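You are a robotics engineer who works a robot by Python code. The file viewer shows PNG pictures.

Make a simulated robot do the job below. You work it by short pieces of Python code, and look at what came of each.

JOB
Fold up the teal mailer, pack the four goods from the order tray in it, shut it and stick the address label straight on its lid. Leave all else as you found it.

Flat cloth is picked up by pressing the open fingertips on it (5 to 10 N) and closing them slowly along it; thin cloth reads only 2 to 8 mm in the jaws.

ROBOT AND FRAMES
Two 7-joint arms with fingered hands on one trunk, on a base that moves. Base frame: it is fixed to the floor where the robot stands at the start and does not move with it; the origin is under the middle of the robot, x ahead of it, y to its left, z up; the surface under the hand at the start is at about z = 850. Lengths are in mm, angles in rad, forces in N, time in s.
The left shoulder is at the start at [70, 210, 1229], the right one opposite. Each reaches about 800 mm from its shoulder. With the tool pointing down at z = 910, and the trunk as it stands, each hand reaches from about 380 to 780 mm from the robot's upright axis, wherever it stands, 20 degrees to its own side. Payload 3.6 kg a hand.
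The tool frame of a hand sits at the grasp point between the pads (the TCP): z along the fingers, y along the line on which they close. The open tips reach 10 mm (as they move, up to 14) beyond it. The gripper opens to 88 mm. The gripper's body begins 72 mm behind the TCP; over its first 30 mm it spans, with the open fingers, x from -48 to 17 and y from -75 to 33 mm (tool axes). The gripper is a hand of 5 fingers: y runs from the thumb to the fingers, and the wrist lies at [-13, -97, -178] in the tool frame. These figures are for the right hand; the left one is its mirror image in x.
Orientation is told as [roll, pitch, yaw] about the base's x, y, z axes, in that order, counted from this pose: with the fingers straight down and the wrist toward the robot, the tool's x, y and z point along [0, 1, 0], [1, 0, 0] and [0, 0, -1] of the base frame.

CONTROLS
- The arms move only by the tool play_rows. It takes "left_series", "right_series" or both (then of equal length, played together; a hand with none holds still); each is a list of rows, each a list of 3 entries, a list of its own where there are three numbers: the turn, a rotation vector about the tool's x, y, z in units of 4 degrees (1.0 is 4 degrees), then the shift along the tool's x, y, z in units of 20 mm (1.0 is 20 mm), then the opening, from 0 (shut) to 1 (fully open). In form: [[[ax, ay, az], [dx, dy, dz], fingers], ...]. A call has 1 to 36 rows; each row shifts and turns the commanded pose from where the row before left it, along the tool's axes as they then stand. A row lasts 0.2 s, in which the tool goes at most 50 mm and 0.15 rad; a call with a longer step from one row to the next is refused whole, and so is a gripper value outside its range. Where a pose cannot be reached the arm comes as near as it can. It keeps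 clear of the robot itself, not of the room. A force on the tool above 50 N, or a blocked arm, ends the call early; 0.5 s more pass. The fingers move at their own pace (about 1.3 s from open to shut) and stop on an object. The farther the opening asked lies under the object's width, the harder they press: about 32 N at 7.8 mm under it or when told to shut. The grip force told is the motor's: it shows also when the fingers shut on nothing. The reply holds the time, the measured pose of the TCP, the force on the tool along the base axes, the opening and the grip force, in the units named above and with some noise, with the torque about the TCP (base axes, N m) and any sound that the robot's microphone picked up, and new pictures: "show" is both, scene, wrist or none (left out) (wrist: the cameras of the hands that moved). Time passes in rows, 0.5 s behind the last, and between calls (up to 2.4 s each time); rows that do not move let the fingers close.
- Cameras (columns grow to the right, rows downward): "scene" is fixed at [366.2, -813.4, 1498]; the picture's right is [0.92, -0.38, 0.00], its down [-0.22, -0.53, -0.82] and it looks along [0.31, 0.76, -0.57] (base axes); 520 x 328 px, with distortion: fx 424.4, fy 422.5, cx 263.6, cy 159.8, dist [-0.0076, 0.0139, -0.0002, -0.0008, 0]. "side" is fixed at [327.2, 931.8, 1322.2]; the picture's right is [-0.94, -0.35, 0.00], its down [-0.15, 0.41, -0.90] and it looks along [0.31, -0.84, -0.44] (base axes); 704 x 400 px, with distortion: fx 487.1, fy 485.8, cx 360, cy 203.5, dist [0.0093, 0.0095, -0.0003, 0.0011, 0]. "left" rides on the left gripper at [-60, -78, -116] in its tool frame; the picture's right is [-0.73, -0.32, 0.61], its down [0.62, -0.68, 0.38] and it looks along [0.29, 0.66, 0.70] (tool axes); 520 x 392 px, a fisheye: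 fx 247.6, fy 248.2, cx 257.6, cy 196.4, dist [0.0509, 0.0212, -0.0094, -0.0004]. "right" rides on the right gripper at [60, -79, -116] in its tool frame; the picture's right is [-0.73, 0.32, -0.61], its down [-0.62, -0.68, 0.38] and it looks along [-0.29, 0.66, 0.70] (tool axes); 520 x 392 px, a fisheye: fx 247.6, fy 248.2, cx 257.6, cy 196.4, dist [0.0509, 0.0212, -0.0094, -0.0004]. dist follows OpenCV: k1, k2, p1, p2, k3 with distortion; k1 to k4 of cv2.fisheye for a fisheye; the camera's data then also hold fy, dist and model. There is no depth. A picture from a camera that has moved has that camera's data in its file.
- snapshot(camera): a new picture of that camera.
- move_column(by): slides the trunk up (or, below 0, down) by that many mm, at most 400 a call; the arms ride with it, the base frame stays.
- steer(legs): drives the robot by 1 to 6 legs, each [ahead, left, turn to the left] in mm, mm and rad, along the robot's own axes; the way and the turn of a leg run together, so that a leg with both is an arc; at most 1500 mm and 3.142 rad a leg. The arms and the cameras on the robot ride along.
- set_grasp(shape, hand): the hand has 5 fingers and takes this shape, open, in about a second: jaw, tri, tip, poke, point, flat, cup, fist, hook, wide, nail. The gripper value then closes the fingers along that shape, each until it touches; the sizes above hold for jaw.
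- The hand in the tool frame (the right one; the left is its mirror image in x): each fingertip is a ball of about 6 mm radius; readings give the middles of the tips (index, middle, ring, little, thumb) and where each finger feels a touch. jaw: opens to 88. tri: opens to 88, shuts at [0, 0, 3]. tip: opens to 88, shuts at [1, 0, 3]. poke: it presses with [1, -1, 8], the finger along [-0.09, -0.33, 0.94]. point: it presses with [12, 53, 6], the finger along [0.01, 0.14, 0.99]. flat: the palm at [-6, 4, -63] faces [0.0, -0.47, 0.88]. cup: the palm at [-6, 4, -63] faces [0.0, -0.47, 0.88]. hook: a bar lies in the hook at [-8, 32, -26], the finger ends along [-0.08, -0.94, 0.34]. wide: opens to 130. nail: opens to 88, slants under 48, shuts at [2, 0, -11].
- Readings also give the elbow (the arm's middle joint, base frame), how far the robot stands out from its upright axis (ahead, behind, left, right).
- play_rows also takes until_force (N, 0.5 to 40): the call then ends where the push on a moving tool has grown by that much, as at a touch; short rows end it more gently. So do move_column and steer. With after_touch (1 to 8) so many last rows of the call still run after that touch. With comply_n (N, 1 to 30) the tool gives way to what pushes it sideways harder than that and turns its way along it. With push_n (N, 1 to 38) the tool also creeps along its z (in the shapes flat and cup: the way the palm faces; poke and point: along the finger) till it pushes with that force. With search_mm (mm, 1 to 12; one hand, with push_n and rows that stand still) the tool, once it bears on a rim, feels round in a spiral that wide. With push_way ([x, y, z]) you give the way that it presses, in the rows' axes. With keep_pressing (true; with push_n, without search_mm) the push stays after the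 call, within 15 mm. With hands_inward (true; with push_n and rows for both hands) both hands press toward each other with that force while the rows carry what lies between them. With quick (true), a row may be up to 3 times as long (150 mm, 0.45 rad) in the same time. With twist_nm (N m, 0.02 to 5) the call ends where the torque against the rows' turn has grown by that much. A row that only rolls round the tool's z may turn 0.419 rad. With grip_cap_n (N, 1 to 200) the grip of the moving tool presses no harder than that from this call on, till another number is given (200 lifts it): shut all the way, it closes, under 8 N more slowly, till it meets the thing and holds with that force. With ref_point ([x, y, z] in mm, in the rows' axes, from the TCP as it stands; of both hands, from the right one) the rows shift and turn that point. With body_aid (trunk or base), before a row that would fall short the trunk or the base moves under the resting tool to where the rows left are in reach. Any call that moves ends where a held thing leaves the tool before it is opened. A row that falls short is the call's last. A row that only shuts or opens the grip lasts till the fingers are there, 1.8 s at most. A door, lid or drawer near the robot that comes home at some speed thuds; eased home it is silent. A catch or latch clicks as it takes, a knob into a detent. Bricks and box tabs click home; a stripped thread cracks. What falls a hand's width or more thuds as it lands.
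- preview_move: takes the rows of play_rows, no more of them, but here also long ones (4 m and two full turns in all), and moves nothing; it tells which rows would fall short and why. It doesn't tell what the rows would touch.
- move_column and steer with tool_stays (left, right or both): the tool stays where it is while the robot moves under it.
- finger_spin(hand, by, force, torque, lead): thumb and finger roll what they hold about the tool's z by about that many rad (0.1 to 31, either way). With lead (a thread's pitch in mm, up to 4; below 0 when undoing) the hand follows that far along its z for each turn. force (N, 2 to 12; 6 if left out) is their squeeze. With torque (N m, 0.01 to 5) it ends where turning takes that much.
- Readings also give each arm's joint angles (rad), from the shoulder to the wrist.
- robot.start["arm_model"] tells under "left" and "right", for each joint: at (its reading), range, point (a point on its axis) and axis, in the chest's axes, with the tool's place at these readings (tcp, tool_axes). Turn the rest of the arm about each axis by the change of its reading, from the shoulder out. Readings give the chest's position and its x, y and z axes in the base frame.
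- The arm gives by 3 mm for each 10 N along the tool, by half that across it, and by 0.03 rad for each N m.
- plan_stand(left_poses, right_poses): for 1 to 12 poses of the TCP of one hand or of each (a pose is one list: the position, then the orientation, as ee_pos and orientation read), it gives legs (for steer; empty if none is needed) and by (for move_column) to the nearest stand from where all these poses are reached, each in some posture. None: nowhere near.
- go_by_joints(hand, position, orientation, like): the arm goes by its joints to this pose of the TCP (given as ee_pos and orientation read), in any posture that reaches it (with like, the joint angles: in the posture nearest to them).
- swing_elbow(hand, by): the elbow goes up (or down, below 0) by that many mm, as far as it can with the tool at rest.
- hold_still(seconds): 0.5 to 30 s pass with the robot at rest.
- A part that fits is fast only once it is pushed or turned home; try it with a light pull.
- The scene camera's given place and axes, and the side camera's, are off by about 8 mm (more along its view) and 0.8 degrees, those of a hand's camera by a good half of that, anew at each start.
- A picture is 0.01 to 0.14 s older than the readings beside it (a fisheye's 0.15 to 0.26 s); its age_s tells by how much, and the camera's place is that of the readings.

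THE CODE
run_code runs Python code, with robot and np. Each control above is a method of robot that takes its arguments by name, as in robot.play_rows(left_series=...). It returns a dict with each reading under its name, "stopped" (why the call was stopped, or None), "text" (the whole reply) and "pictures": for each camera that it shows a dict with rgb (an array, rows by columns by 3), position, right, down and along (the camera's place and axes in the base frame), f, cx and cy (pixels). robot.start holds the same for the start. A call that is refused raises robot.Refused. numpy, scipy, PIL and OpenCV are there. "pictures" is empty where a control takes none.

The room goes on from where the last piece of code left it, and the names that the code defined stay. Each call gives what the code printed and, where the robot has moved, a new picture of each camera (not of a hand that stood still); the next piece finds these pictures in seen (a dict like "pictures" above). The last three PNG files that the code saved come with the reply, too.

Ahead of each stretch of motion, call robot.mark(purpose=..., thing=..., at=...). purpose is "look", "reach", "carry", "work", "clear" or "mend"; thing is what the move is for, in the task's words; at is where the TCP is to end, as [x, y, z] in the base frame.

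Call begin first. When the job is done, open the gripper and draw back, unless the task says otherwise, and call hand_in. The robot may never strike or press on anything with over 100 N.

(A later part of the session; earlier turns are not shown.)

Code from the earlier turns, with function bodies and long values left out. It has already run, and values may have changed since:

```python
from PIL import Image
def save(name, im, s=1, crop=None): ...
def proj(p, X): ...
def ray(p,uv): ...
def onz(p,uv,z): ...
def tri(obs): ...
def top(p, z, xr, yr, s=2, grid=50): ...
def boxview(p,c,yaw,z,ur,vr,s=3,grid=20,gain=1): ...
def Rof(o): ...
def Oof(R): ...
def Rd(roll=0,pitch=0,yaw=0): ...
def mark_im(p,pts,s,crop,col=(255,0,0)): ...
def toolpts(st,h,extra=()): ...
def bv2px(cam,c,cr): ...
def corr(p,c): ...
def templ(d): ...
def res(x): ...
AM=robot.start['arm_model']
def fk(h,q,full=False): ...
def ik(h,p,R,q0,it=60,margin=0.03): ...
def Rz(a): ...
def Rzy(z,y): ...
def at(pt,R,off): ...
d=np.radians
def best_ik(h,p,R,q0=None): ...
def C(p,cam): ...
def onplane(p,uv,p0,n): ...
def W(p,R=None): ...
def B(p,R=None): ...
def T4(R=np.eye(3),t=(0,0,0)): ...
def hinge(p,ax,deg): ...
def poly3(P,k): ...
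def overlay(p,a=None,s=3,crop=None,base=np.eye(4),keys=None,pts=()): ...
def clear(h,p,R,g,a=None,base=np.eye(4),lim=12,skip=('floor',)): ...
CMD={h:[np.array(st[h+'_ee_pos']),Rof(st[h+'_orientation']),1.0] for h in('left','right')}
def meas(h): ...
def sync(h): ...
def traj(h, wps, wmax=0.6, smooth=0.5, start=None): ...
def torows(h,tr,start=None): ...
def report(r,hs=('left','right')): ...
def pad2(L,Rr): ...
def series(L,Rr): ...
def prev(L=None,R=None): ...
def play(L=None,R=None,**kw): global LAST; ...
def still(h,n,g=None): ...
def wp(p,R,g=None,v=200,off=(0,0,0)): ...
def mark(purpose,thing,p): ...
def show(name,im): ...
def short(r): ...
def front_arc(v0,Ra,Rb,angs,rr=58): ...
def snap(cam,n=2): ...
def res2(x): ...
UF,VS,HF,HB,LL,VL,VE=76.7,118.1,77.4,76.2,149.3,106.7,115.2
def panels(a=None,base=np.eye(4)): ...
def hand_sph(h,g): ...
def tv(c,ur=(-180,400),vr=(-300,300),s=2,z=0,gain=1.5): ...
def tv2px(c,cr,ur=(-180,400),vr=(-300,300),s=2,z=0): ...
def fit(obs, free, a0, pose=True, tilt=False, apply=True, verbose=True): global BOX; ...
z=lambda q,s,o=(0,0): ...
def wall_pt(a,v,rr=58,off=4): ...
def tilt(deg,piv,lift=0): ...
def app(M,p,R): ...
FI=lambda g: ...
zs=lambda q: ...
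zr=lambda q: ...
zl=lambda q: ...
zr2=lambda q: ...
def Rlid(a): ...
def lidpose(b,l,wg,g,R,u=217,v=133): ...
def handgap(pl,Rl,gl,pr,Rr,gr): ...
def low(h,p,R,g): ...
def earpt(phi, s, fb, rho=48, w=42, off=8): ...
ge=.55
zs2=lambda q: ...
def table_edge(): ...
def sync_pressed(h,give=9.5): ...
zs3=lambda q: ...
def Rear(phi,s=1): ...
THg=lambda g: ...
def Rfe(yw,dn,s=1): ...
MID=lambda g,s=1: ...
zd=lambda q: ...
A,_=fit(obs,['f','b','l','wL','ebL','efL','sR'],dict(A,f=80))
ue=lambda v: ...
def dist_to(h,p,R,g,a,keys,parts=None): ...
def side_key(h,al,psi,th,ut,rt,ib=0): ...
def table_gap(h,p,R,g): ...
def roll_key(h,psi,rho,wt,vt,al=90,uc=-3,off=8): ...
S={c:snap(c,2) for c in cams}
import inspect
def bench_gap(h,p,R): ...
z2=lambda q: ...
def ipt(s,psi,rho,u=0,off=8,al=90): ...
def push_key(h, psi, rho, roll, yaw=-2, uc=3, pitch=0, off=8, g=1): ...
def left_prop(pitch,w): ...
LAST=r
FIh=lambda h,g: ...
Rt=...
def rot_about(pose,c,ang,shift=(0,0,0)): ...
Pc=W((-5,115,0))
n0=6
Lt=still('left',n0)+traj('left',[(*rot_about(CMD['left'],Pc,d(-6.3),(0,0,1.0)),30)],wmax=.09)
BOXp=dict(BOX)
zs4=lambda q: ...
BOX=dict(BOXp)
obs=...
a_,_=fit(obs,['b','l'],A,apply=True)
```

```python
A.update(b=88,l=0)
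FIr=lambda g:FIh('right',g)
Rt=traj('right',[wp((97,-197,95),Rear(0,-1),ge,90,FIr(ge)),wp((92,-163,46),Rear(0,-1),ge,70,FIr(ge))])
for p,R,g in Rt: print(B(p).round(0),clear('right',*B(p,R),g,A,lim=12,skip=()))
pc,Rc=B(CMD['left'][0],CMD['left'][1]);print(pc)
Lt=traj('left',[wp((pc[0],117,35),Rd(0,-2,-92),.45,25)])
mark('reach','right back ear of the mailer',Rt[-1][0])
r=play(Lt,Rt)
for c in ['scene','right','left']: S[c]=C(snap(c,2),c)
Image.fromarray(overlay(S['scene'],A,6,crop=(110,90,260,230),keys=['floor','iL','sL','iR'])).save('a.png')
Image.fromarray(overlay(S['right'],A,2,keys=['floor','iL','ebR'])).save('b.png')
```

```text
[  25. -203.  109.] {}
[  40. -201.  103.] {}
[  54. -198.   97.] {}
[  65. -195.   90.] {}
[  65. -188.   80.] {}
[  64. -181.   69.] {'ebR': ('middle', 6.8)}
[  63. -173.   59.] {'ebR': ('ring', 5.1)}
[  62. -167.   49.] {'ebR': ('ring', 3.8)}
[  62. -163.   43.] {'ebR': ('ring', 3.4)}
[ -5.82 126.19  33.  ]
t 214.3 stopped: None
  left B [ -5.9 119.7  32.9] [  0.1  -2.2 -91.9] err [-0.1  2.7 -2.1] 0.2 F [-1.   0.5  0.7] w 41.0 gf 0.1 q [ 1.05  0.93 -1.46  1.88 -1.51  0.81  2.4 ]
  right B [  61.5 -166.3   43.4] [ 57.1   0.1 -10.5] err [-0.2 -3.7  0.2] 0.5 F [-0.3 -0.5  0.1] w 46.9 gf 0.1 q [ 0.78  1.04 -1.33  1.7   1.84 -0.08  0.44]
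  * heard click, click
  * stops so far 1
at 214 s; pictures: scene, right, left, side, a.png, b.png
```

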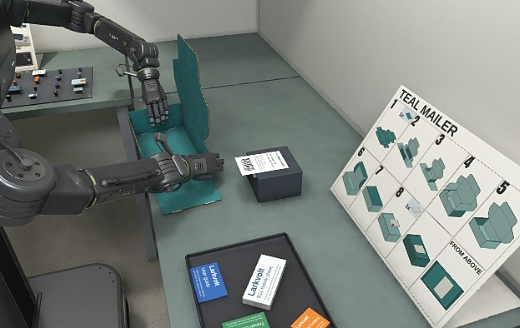

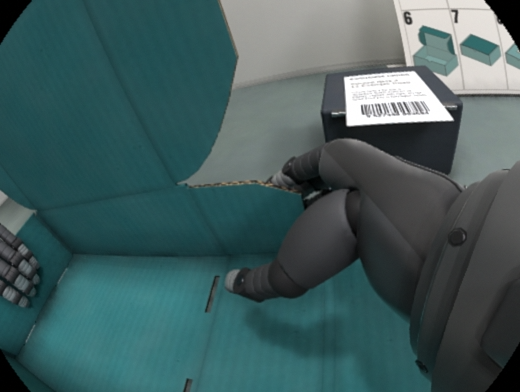

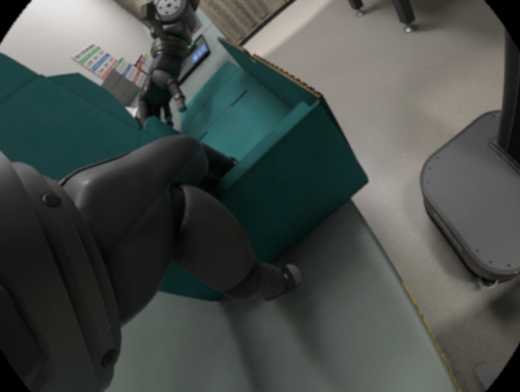

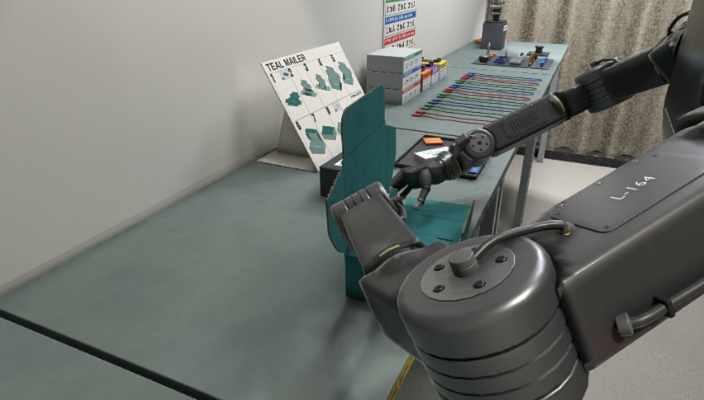

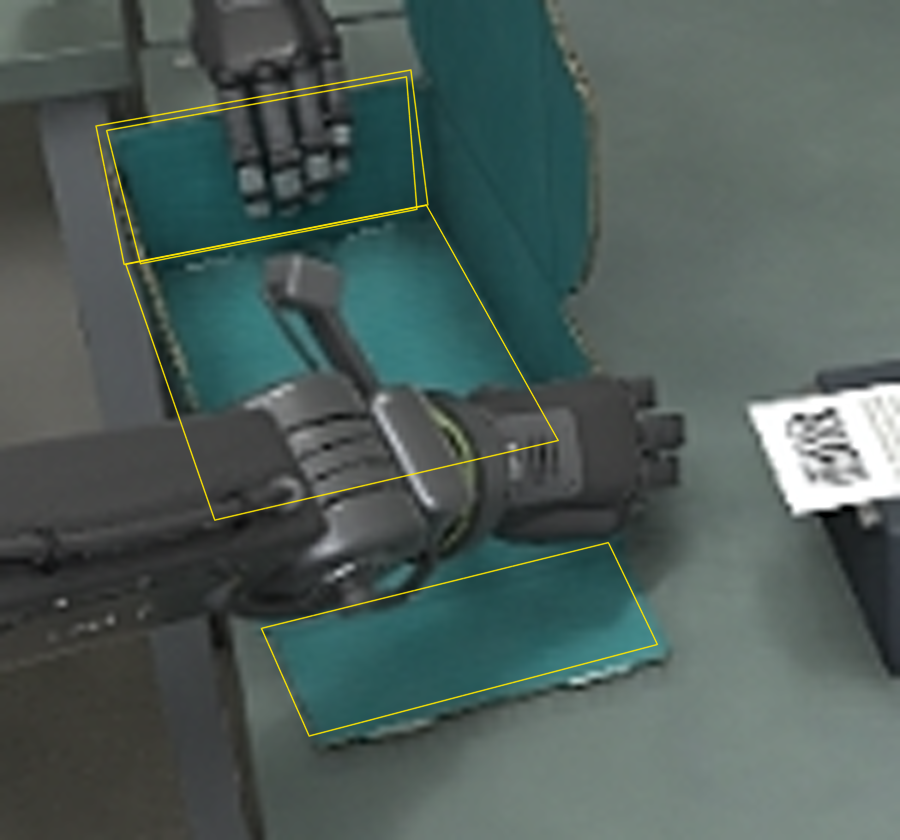

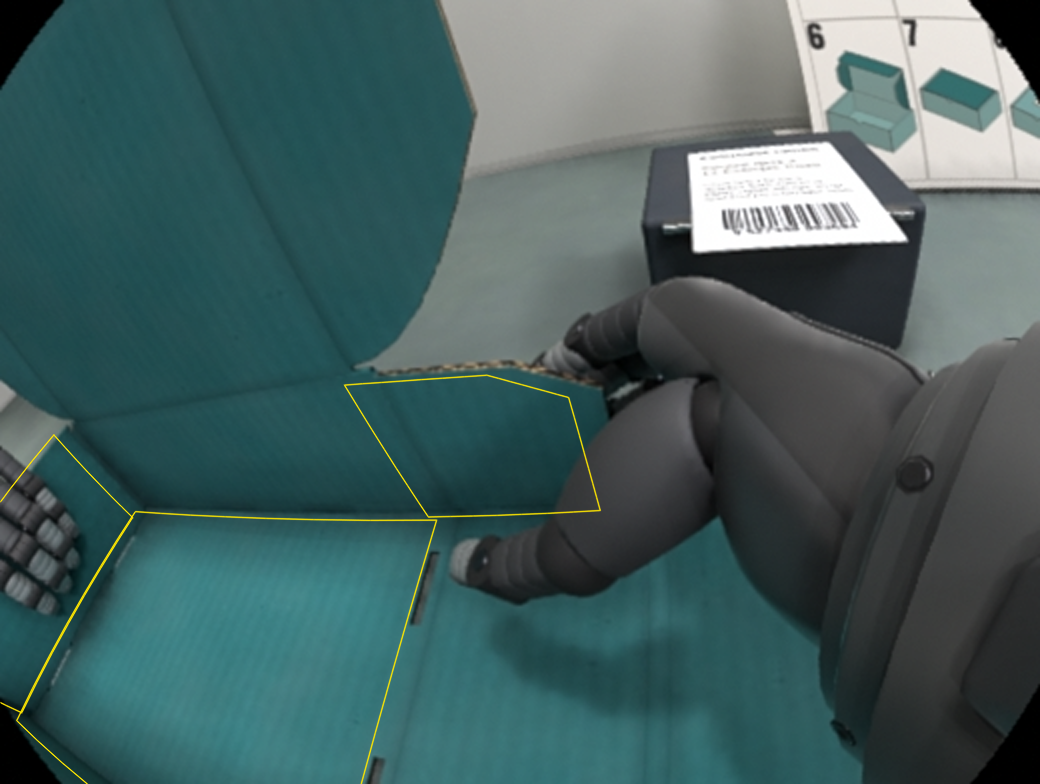

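```python
for c in ['scene','right']: S[c]=C(snap(c,6),c)
obs=[('right','floor',(40.5,-111.8),z2((425.5,588))),('right','back',(UF+HB,-VE),z2((374,368))),('right','wR',(UF+HB+68,-175),z2((476,112))),
('scene','iR',(70.2,-277.5),zs4((666,656))),('scene','iR',(-70.2,-277.5),zs4((320,747))),('right','floor',(UF,111),z2((140,510))),('right','back',((UF,-50),(UF,50)),z2((300,513)))]
a_,_=fit(obs,['b'],A,apply=True)
slots=[W((u_,v_,0)) for u_ in(-55,-26,26,55) for v_ in(111.8,-111.8)]
p=dict(S['right']);p['rgb']=np.clip(p['rgb']*2.,0,255).astype(np.uint8)
Image.fromarray(overlay(p,A,7,crop=(0,200,130,370),keys=['floor','iL'],pts=slots)).save('b.png')
p=dict(S['scene']);p['rgb']=np.clip(p['rgb']*1.6,0,255).astype(np.uint8)
Image.fromarray(overlay(p,A,12,crop=(120,90,200,150),keys=['floor','iL','sL'])).save('a.png')
```

```text
shift [  1.5 -12.7  -0.    0.4   0.    1.2] {'b': 88.1} res [ 0.5 -0.4 -1.2 -0.4 -0.6 -8.  -0.4  3.6 -0.2  4.   3.4  0.7  0.2]
BOX [498.47 213.14 852.8 ] 2.799667443546578
at 214 s; pictures: b.png, a.png
```

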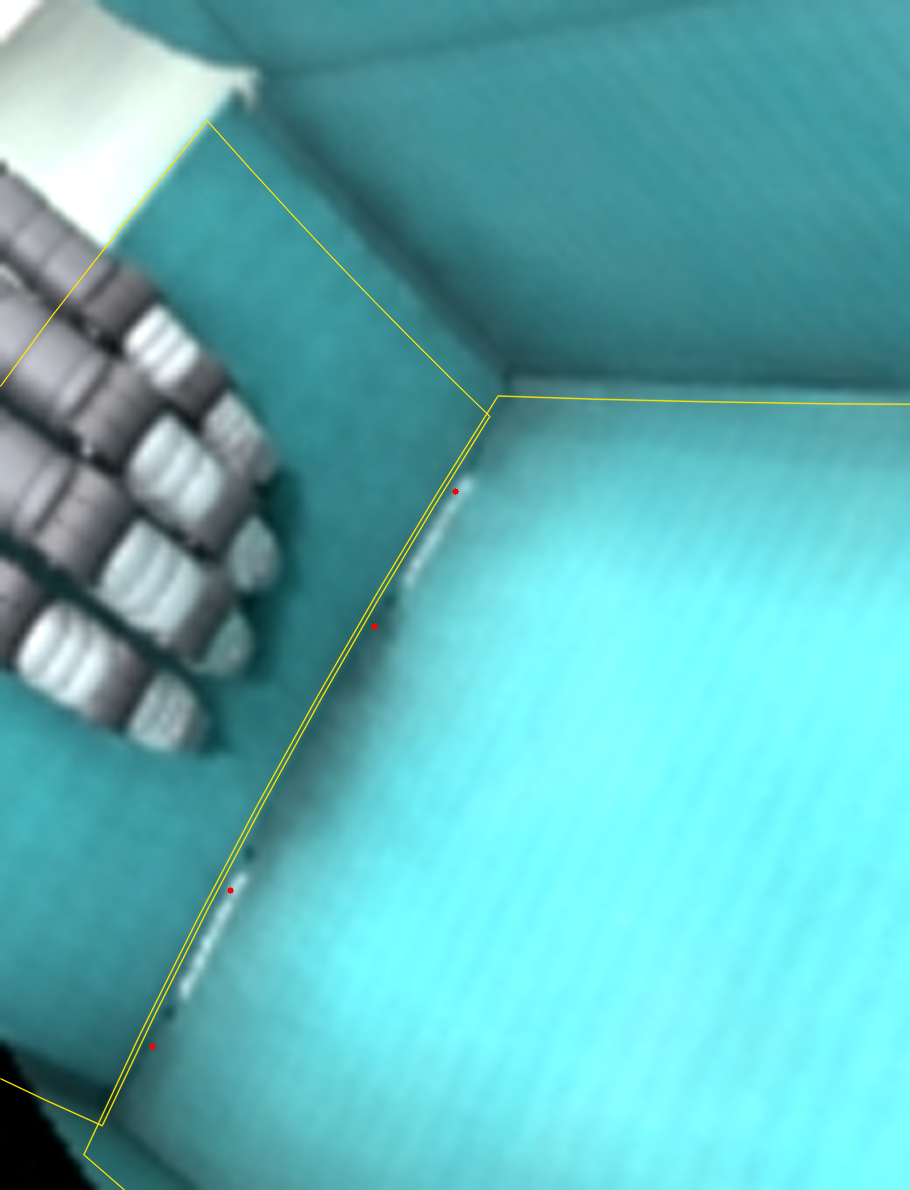

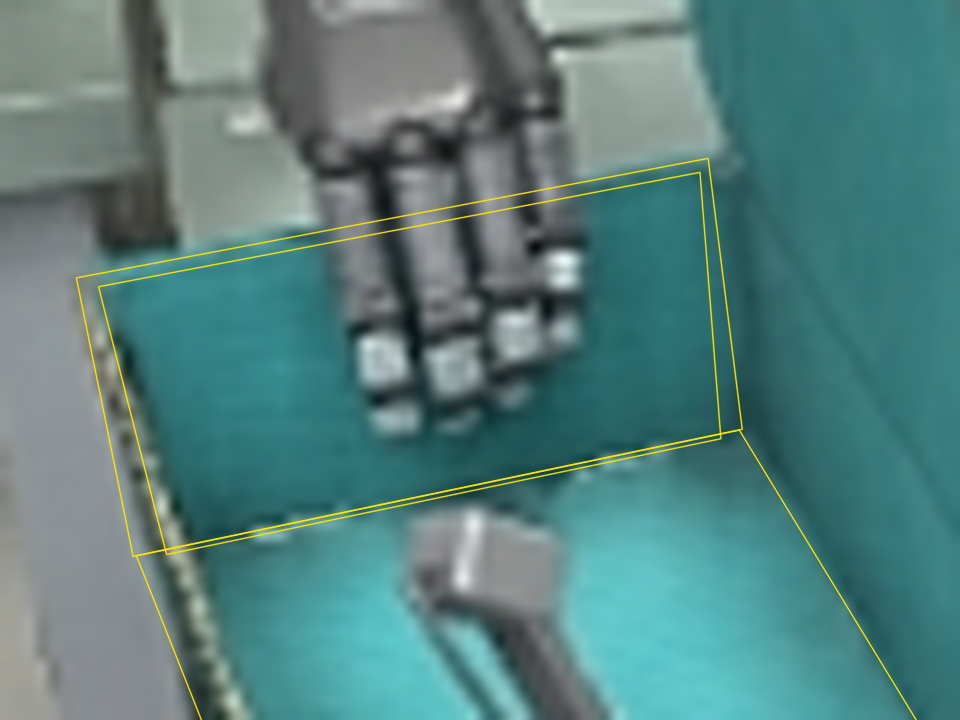

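```python
BOX=dict(c=np.array([500.5,214.5,852.8]),yaw=d(2.1))
def overhang(bx,v=-250,u=-71):
    global BOX
    o=BOX;BOX=bx;te_=table_edge();BOX=o;return np.interp(v,te_[:,1],te_[:,0])-u
def turned(ang,icr=(0,100,0)):
    Pc=W(icr);return dict(c=Pc+Rz(d(ang))@(BOX['c']-Pc),yaw=BOX['yaw']+d(ang))
for ang in (0,-8,-9,-10): print(ang,overhang(turned(ang)),overhang(turned(ang),0,-76.7))
ip=B(CMD['right'][0]+CMD['right'][1]@FIr(ge));print(ip,B(toolpts(LAST,'right')).round(0),B(toolpts(LAST,'left')).round(0))
```

```text
0 -31.45572722632849 4.630422010754572
-8 18.049248382429106 19.07994980467177
-9 24.13418064912436 20.79816999466574
-10 30.208652259419942 22.500416162198235
[  87.09 -152.35   46.  ] [[  87. -155.   46.]
 [  86. -165.   35.]
 [  84. -173.   24.]
 [  81. -188.   19.]
 [  27. -148.   41.]] [[-14. 105.  31.]
 [ -0. 105.  31.]
 [ 13. 104.  33.]
 [ 25. 103.  44.]
 [ -7. 158.  30.]]
at 214 s; pictures: none, as the robot has not moved
```

```python
pc,Rc=B(CMD['left'][0],CMD['left'][1])
Lt=traj('left',[wp(pc+[0,-9,22],Rd(0,-2,-92),.5,90),wp(pc+[-3,-14,72],Rd(0,-2,-85),.6,160),wp((-14,70,112),Rd(-2,-1,-52),.8,160),wp((-16,26,98),Rd(-4,-1,-19),1,130)],wmax=.62)
for p,R,g in Lt: print(B(p).round(0),clear('left',*B(p,R),g,A,lim=8))
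Pc=W((0,100,0));c0=(CMD['right'][0]+W((-5,0,0))-W((0,0,0)),CMD['right'][1],ge)
Rt=still('right',4)+traj('right',[(*c0,30),(*rot_about(c0,Pc,d(-4.6)),30),(*rot_about(c0,Pc,d(-9.2)),30)])
print(len(Lt),len(Rt));prev(Lt,Rt)
mark('work','mailer (swing its right side over the bench edge)',Rt[-1][0])
r=play(Lt,Rt)
for c in ['scene','right','left']: S[c]=C(snap(c,3),c)
BOX=turned(-9.2)
Image.fromarray(overlay(S['scene'],A,6,crop=(110,90,260,230),keys=['floor','iL','sL','iR','sR'])).save('a.png')
Image.fromarray(overlay(S['right'],A,2,keys=['floor','iL','ebR'])).save('b.png')
Image.fromarray(overlay(S['left'],A,2,keys=['floor','iL','ebR','sR','iR'])).save('c.png')
```

```text
[ -8. 125.  44.] {'iL': ('index', 5.0)}
[ -9. 120.  61.] {}
[-10. 116.  88.] {}
[-11. 110. 106.] {}
[-12. 102. 108.] {}
[-13.  93. 109.] {}
[-13.  84. 110.] {}
[-14.  75. 111.] {}
[-14.  66. 110.] {}
[-15.  57. 108.] {}
[-15.  48. 105.] {}
[-15.  39. 102.] {}
[-16.  31. 100.] {}
[-16.  26.  98.] {}
14 13
preview 14 13 left hand would fall short: row 7, 8, 9, 10, 11, 12, 13, 14 (row 7: joint 6, 7 at its end (1 is at the shoulder); short by 9.0 mm and 0.105 rad; another posture of the arm reaches the last pose; with body_aid the robot looks for a place from which the rows are in reach)
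left fingertips at the last pose, as now bent (base frame): [[509.0, 229.0, 947.0], [513.0, 243.0, 946.0], [517.0, 256.0, 948.0], [522.0, 268.0, 957.0], [459.0, 249.0, 947.0]]
right fingertips at the last pose, as now bent (base frame): [[547.0, 52.0, 897.0], [545.0, 44.0, 885.0], [542.0, 35.0, 875.0], [537.0, 21.0, 870.0], [489.0, 67.0, 893.0]]
t 216.3 stopped: None
  left B [-10.3  94.8 107.1] [ -1.   -1.8 -68. ] err [ 5.7 68.8  9.1] 49.0 F [-0.1 -0.3  0.2] w 63.4 gf 0.0 q [ 0.5   0.6  -0.59  2.13 -2.14  1.41  3.01]
  right B [  42.2 -154.1   42.8] [ 57.1  -0.1 -12.9] err [31.3  2.5 -0.4] 6.8 F [ 0.7 -0.4 -0.1] w 48.0 gf 0.0 q [ 1.03  1.09 -1.71  1.78  1.94  0.12  0.46]
  * left hand out of reach, approached as far as the arm can row 7 (row 7: joint 6, 7 at its end (1 is at the shoulder); short by 9.0 mm and 0.105 rad)
  * stops so far 1
at 216 s; pictures: scene, right, left, side, a.png, b.png, c.png
```

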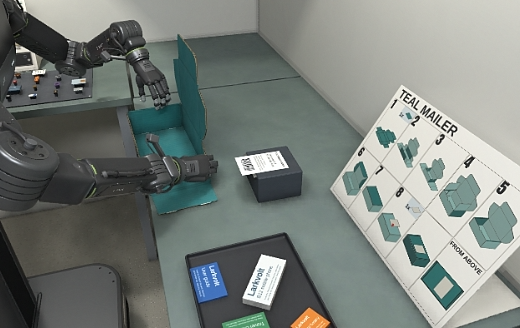

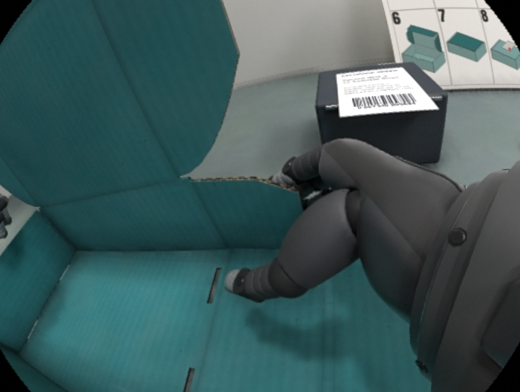

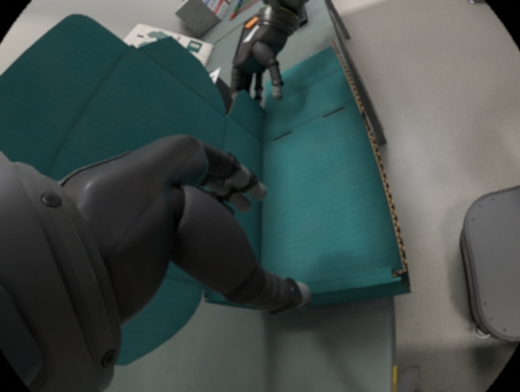

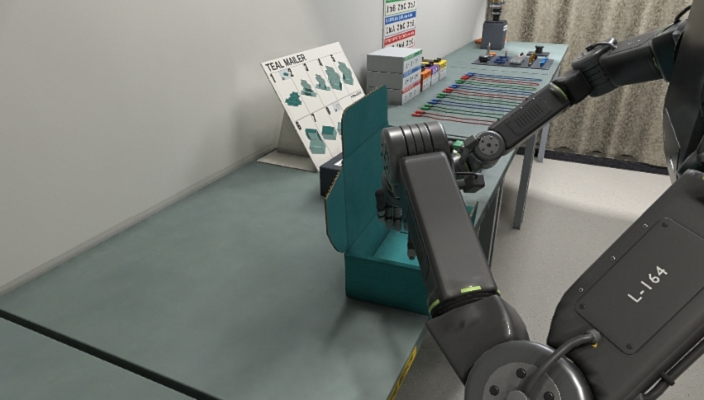

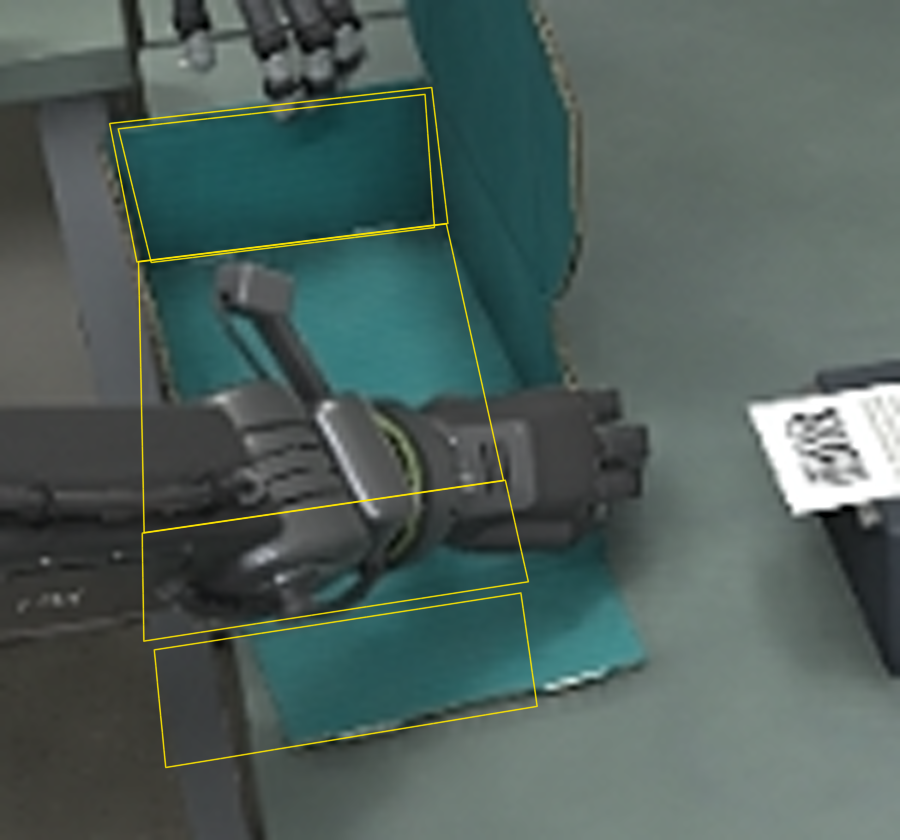

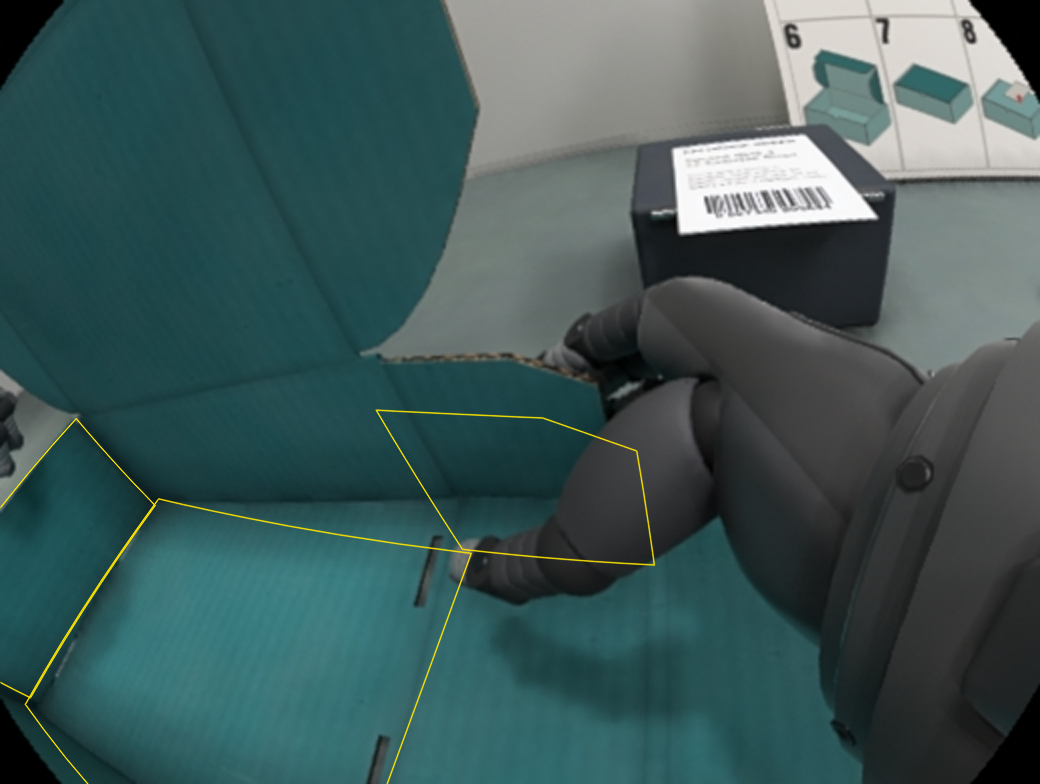

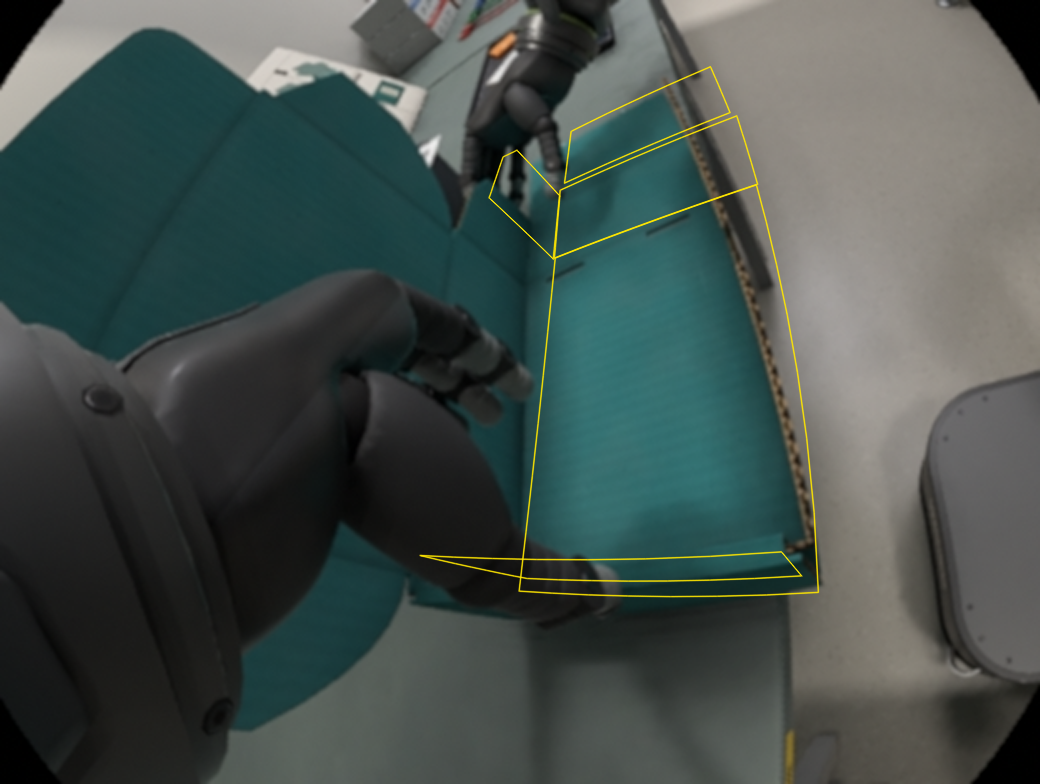

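```python
sync('left');sync('right');CMD['left'][2]=.72;CMD['right'][2]=ge
print(AM['left']['range']);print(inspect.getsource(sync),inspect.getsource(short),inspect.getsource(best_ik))
def go(L=None,R=None,**kw):
    pv=robot.preview_move(**series(L,R))
    if 'every row is in reach' not in pv['text']:
        print('NOT PLAYED:',pv['text'][:600]);return None
    return play(L,R,**kw)
BOX=dict(c=np.array([497.5,214.5,852.8]),yaw=d(0.2))
obs=[('right','floor',(40.5,-111.8),z2((429,571))),('right','back',(UF+HB,-VE),z2((382,356))),('right','wR',(UF+HB+68,-175),z2((479,108))),
('scene','iR',(70.2,-277.5),zs4((646,661))),('scene','iR',(-70.2,-277.5),zs4((292,748))),('left','floor',(40.5,-111.8),z2((565,272))),('left','floor',(-40.5,-111.8),z2((668,224))),('left','floor',(-UF-2,VS+2),z2((820,586))),('left','floor',((UF,-50),(UF,50)),z2((525,400)))]
a_,_=fit(obs,[],A,apply=True)
for ang in (0,-6,-7,-8): print(ang,overhang(turned(ang)),overhang(turned(ang),0,-76.7))
```

```text
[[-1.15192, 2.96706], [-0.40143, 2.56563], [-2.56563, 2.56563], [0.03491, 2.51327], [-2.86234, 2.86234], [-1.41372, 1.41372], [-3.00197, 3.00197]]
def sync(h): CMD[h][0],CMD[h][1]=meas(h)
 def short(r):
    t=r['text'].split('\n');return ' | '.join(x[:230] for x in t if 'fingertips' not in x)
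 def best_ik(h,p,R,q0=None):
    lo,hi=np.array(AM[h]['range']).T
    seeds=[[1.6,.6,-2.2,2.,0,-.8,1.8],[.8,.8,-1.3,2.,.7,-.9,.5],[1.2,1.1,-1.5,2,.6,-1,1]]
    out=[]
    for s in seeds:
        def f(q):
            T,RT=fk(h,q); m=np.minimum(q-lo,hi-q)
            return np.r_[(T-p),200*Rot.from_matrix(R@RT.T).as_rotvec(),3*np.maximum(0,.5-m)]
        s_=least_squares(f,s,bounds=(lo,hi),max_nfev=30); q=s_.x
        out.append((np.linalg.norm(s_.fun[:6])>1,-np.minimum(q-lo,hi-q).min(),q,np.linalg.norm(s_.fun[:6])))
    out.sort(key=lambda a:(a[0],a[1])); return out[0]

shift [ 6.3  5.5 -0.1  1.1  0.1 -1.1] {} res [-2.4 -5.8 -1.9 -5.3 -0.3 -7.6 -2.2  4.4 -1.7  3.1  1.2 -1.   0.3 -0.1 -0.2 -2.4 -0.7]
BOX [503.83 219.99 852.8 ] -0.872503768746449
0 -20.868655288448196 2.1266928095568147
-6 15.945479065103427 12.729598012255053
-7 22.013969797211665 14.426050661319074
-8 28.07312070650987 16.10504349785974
at 216 s; pictures: none, as the robot has not moved
```

```python
Image.fromarray(overlay(S['scene'],A,6,crop=(110,90,260,230),keys=['floor','iL','sL','iR','sR'])).save('a.png')
Image.fromarray(overlay(S['right'],A,2,keys=['floor','iL','ebR','back','wR'],pts=toolpts(LAST,'right'))).save('b.png')
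Image.fromarray(overlay(S['left'],A,2,keys=['floor','iL','ebR','sR','iR','wR','tuck'],pts=toolpts(LAST,'left'))).save('c.png')
Bq=BOX;BOX=turned(-7.3)
for yaw,pit,v_ in[(-90,-4,40),(-80,-4,40),(-70,-4,40),(-90,-10,35)]:
    Lt=traj('left',[wp((-10,60,95),Rd(0,pit-6,yaw),.9,120),wp((-6,v_,60),Rd(0,pit,yaw),1,120),wp((-6,v_,8),Rd(0,pit,yaw),1,100)])
    print(yaw,pit,short(robot.preview_move(**series(Lt,None))),clear('left',np.array([-6,v_,8.]),Rd(0,pit,yaw),1,A,lim=12))
BOX=Bq
```

```text
-90 -4 every row is in reach {'stL': ('flange', 12.0)}
-80 -4 every row is in reach {}
-70 -4 every row is in reach {'stL': ('flange', 12.0)}
-90 -10 every row is in reach {'sL': ('flange', 4.6), 'stL': ('flange', 3.9), 'iL': ('flange', 8.4)}
at 216 s; pictures: scene, side, a.png, b.png, c.png
```

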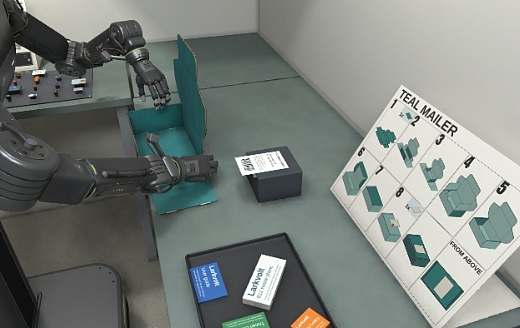

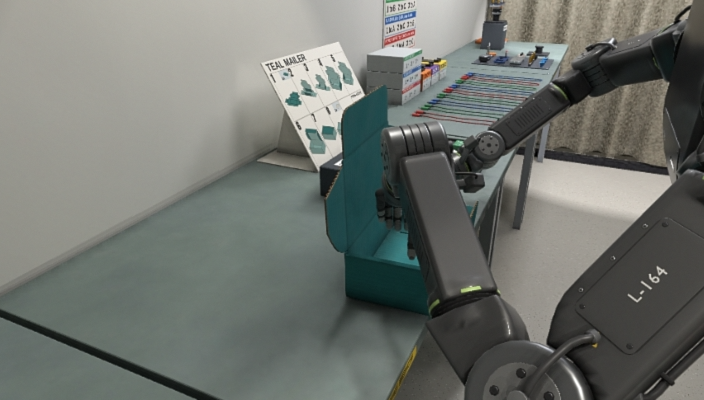

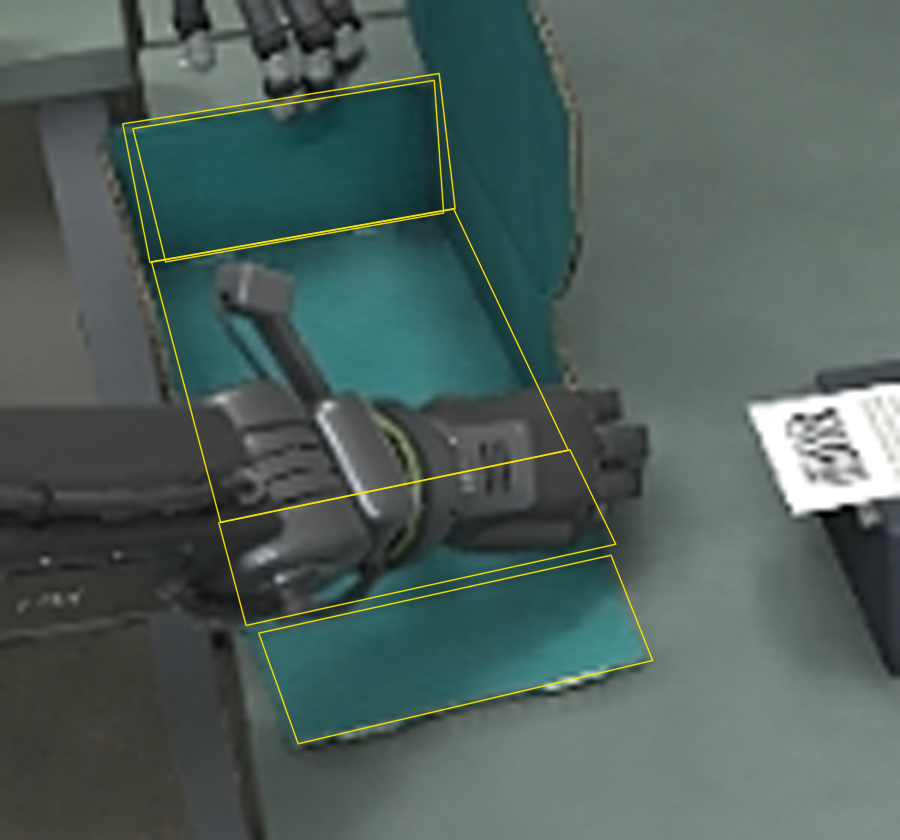

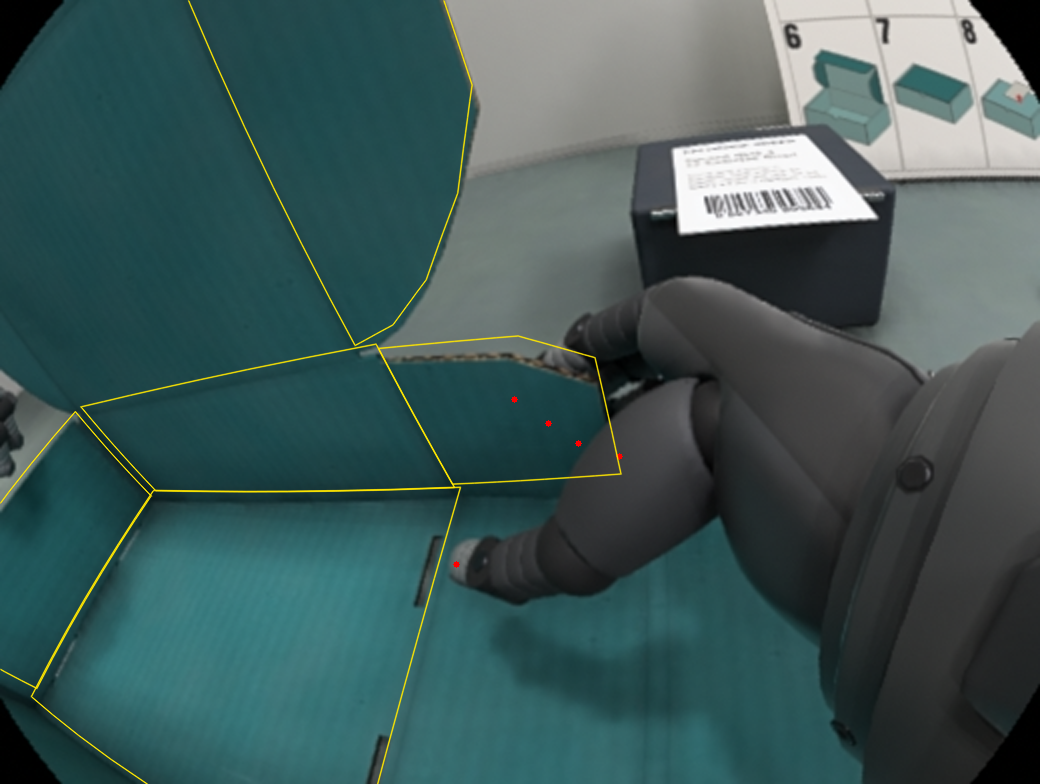

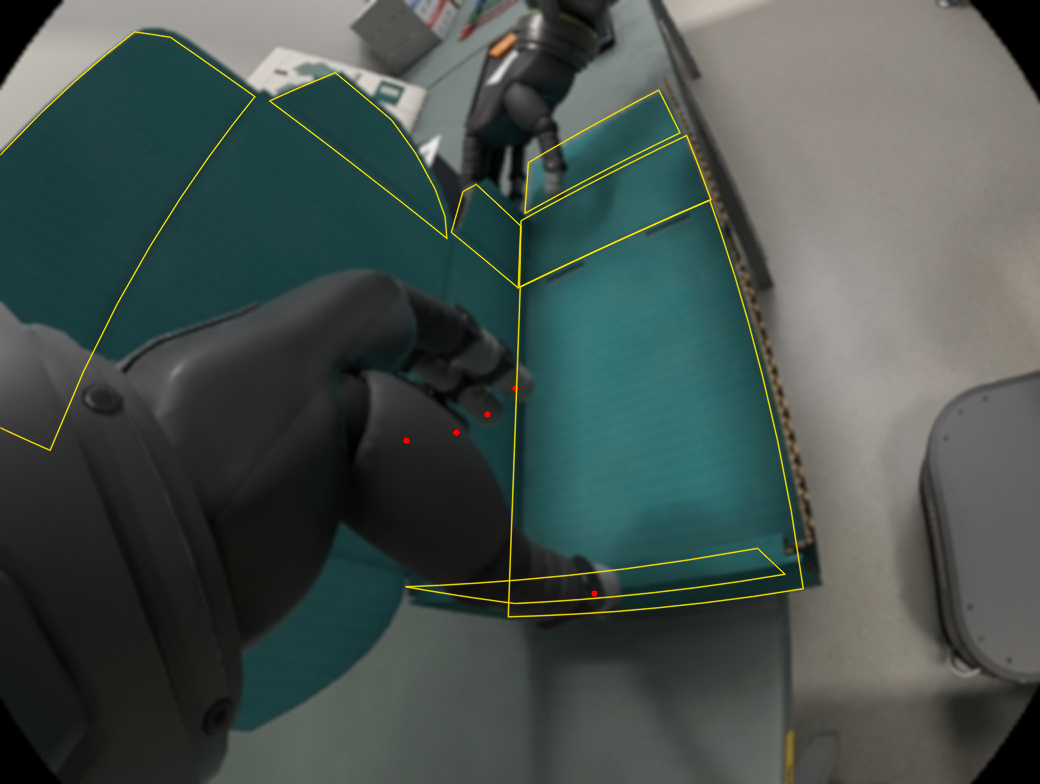

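```python
BOX=dict(c=np.array([500.3,218,852.8]),yaw=d(-.8))
Pc=W((0,50,0));c0=(CMD['right'][0],CMD['right'][1],ge)
Rt=traj('right',[(*rot_about(c0,Pc,d(-4)),30),(*rot_about(c0,Pc,d(-8)),30)])
print(B(Rt[-1][0])-B(c0[0]))
BOX=turned(-8,(0,50,0));print(overhang(BOX))
Lt=traj('left',[wp((-12,58,98),Rd(0,-6,-74),.9,100),wp((-12,40,62),Rd(0,-3,-78),1,100),wp((-10,38,24),Rd(0,-1,-80),1,70)])
for p,R,g in Lt: print(B(p).round(0),clear('left',*B(p,R),g,A,lim=12))
r=go(Lt,Rt)
for c in ['scene','right','left']: S[c]=C(snap(c,3),c)
Image.fromarray(overlay(S['scene'],A,6,crop=(110,90,260,230),keys=['floor','iL','sL','iR','sR'])).save('a.png')
Image.fromarray(overlay(S['right'],A,2,keys=['floor','iL','ebR','back'])).save('b.png')
Image.fromarray(overlay(S['left'],A,2,keys=['floor','iL','ebR','sR','iR'])).save('c.png')
```

```text
[-29.06  -4.98   0.  ]
24.12262538967714
[-19.  82. 105.] {}
[-16.  72. 102.] {}
[-13.  61.  98.] {'stL': ('thumb', 9.5), 'iL': ('thumb', 9.9)}
[-12.  52.  86.] {'stL': ('thumb', 8.1), 'iL': ('thumb', 7.3)}
[-12.  44.  70.] {}
[-12.  40.  56.] {}
[-11.  39.  43.] {}
[-10.  38.  31.] {}
[-10.  38.  24.] {}
t 218.7 stopped: None
  left B [-10.6  36.6  24.7] [ -0.2  -1.4 -80.1] err [-0.6 -1.4  0.7] 0.5 F [ 0.2 -0.4 -1.2] w 81.9 gf 0.2 q [ 0.65  0.55 -0.94  1.81 -1.96  1.18  2.57]
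  right B [  50.7 -157.    41.9] [57.3  0.1 -9.7] err [ 0.5 -1.7 -0.9] 0.4 F [1.  0.1 0.2] w 48.0 gf 0.1 q [ 1.19  1.14 -1.98  1.94  2.3   0.39  0.18]
  * stops so far 1
at 220 s; pictures: scene, right, left, side, a.png, b.png, c.png
```

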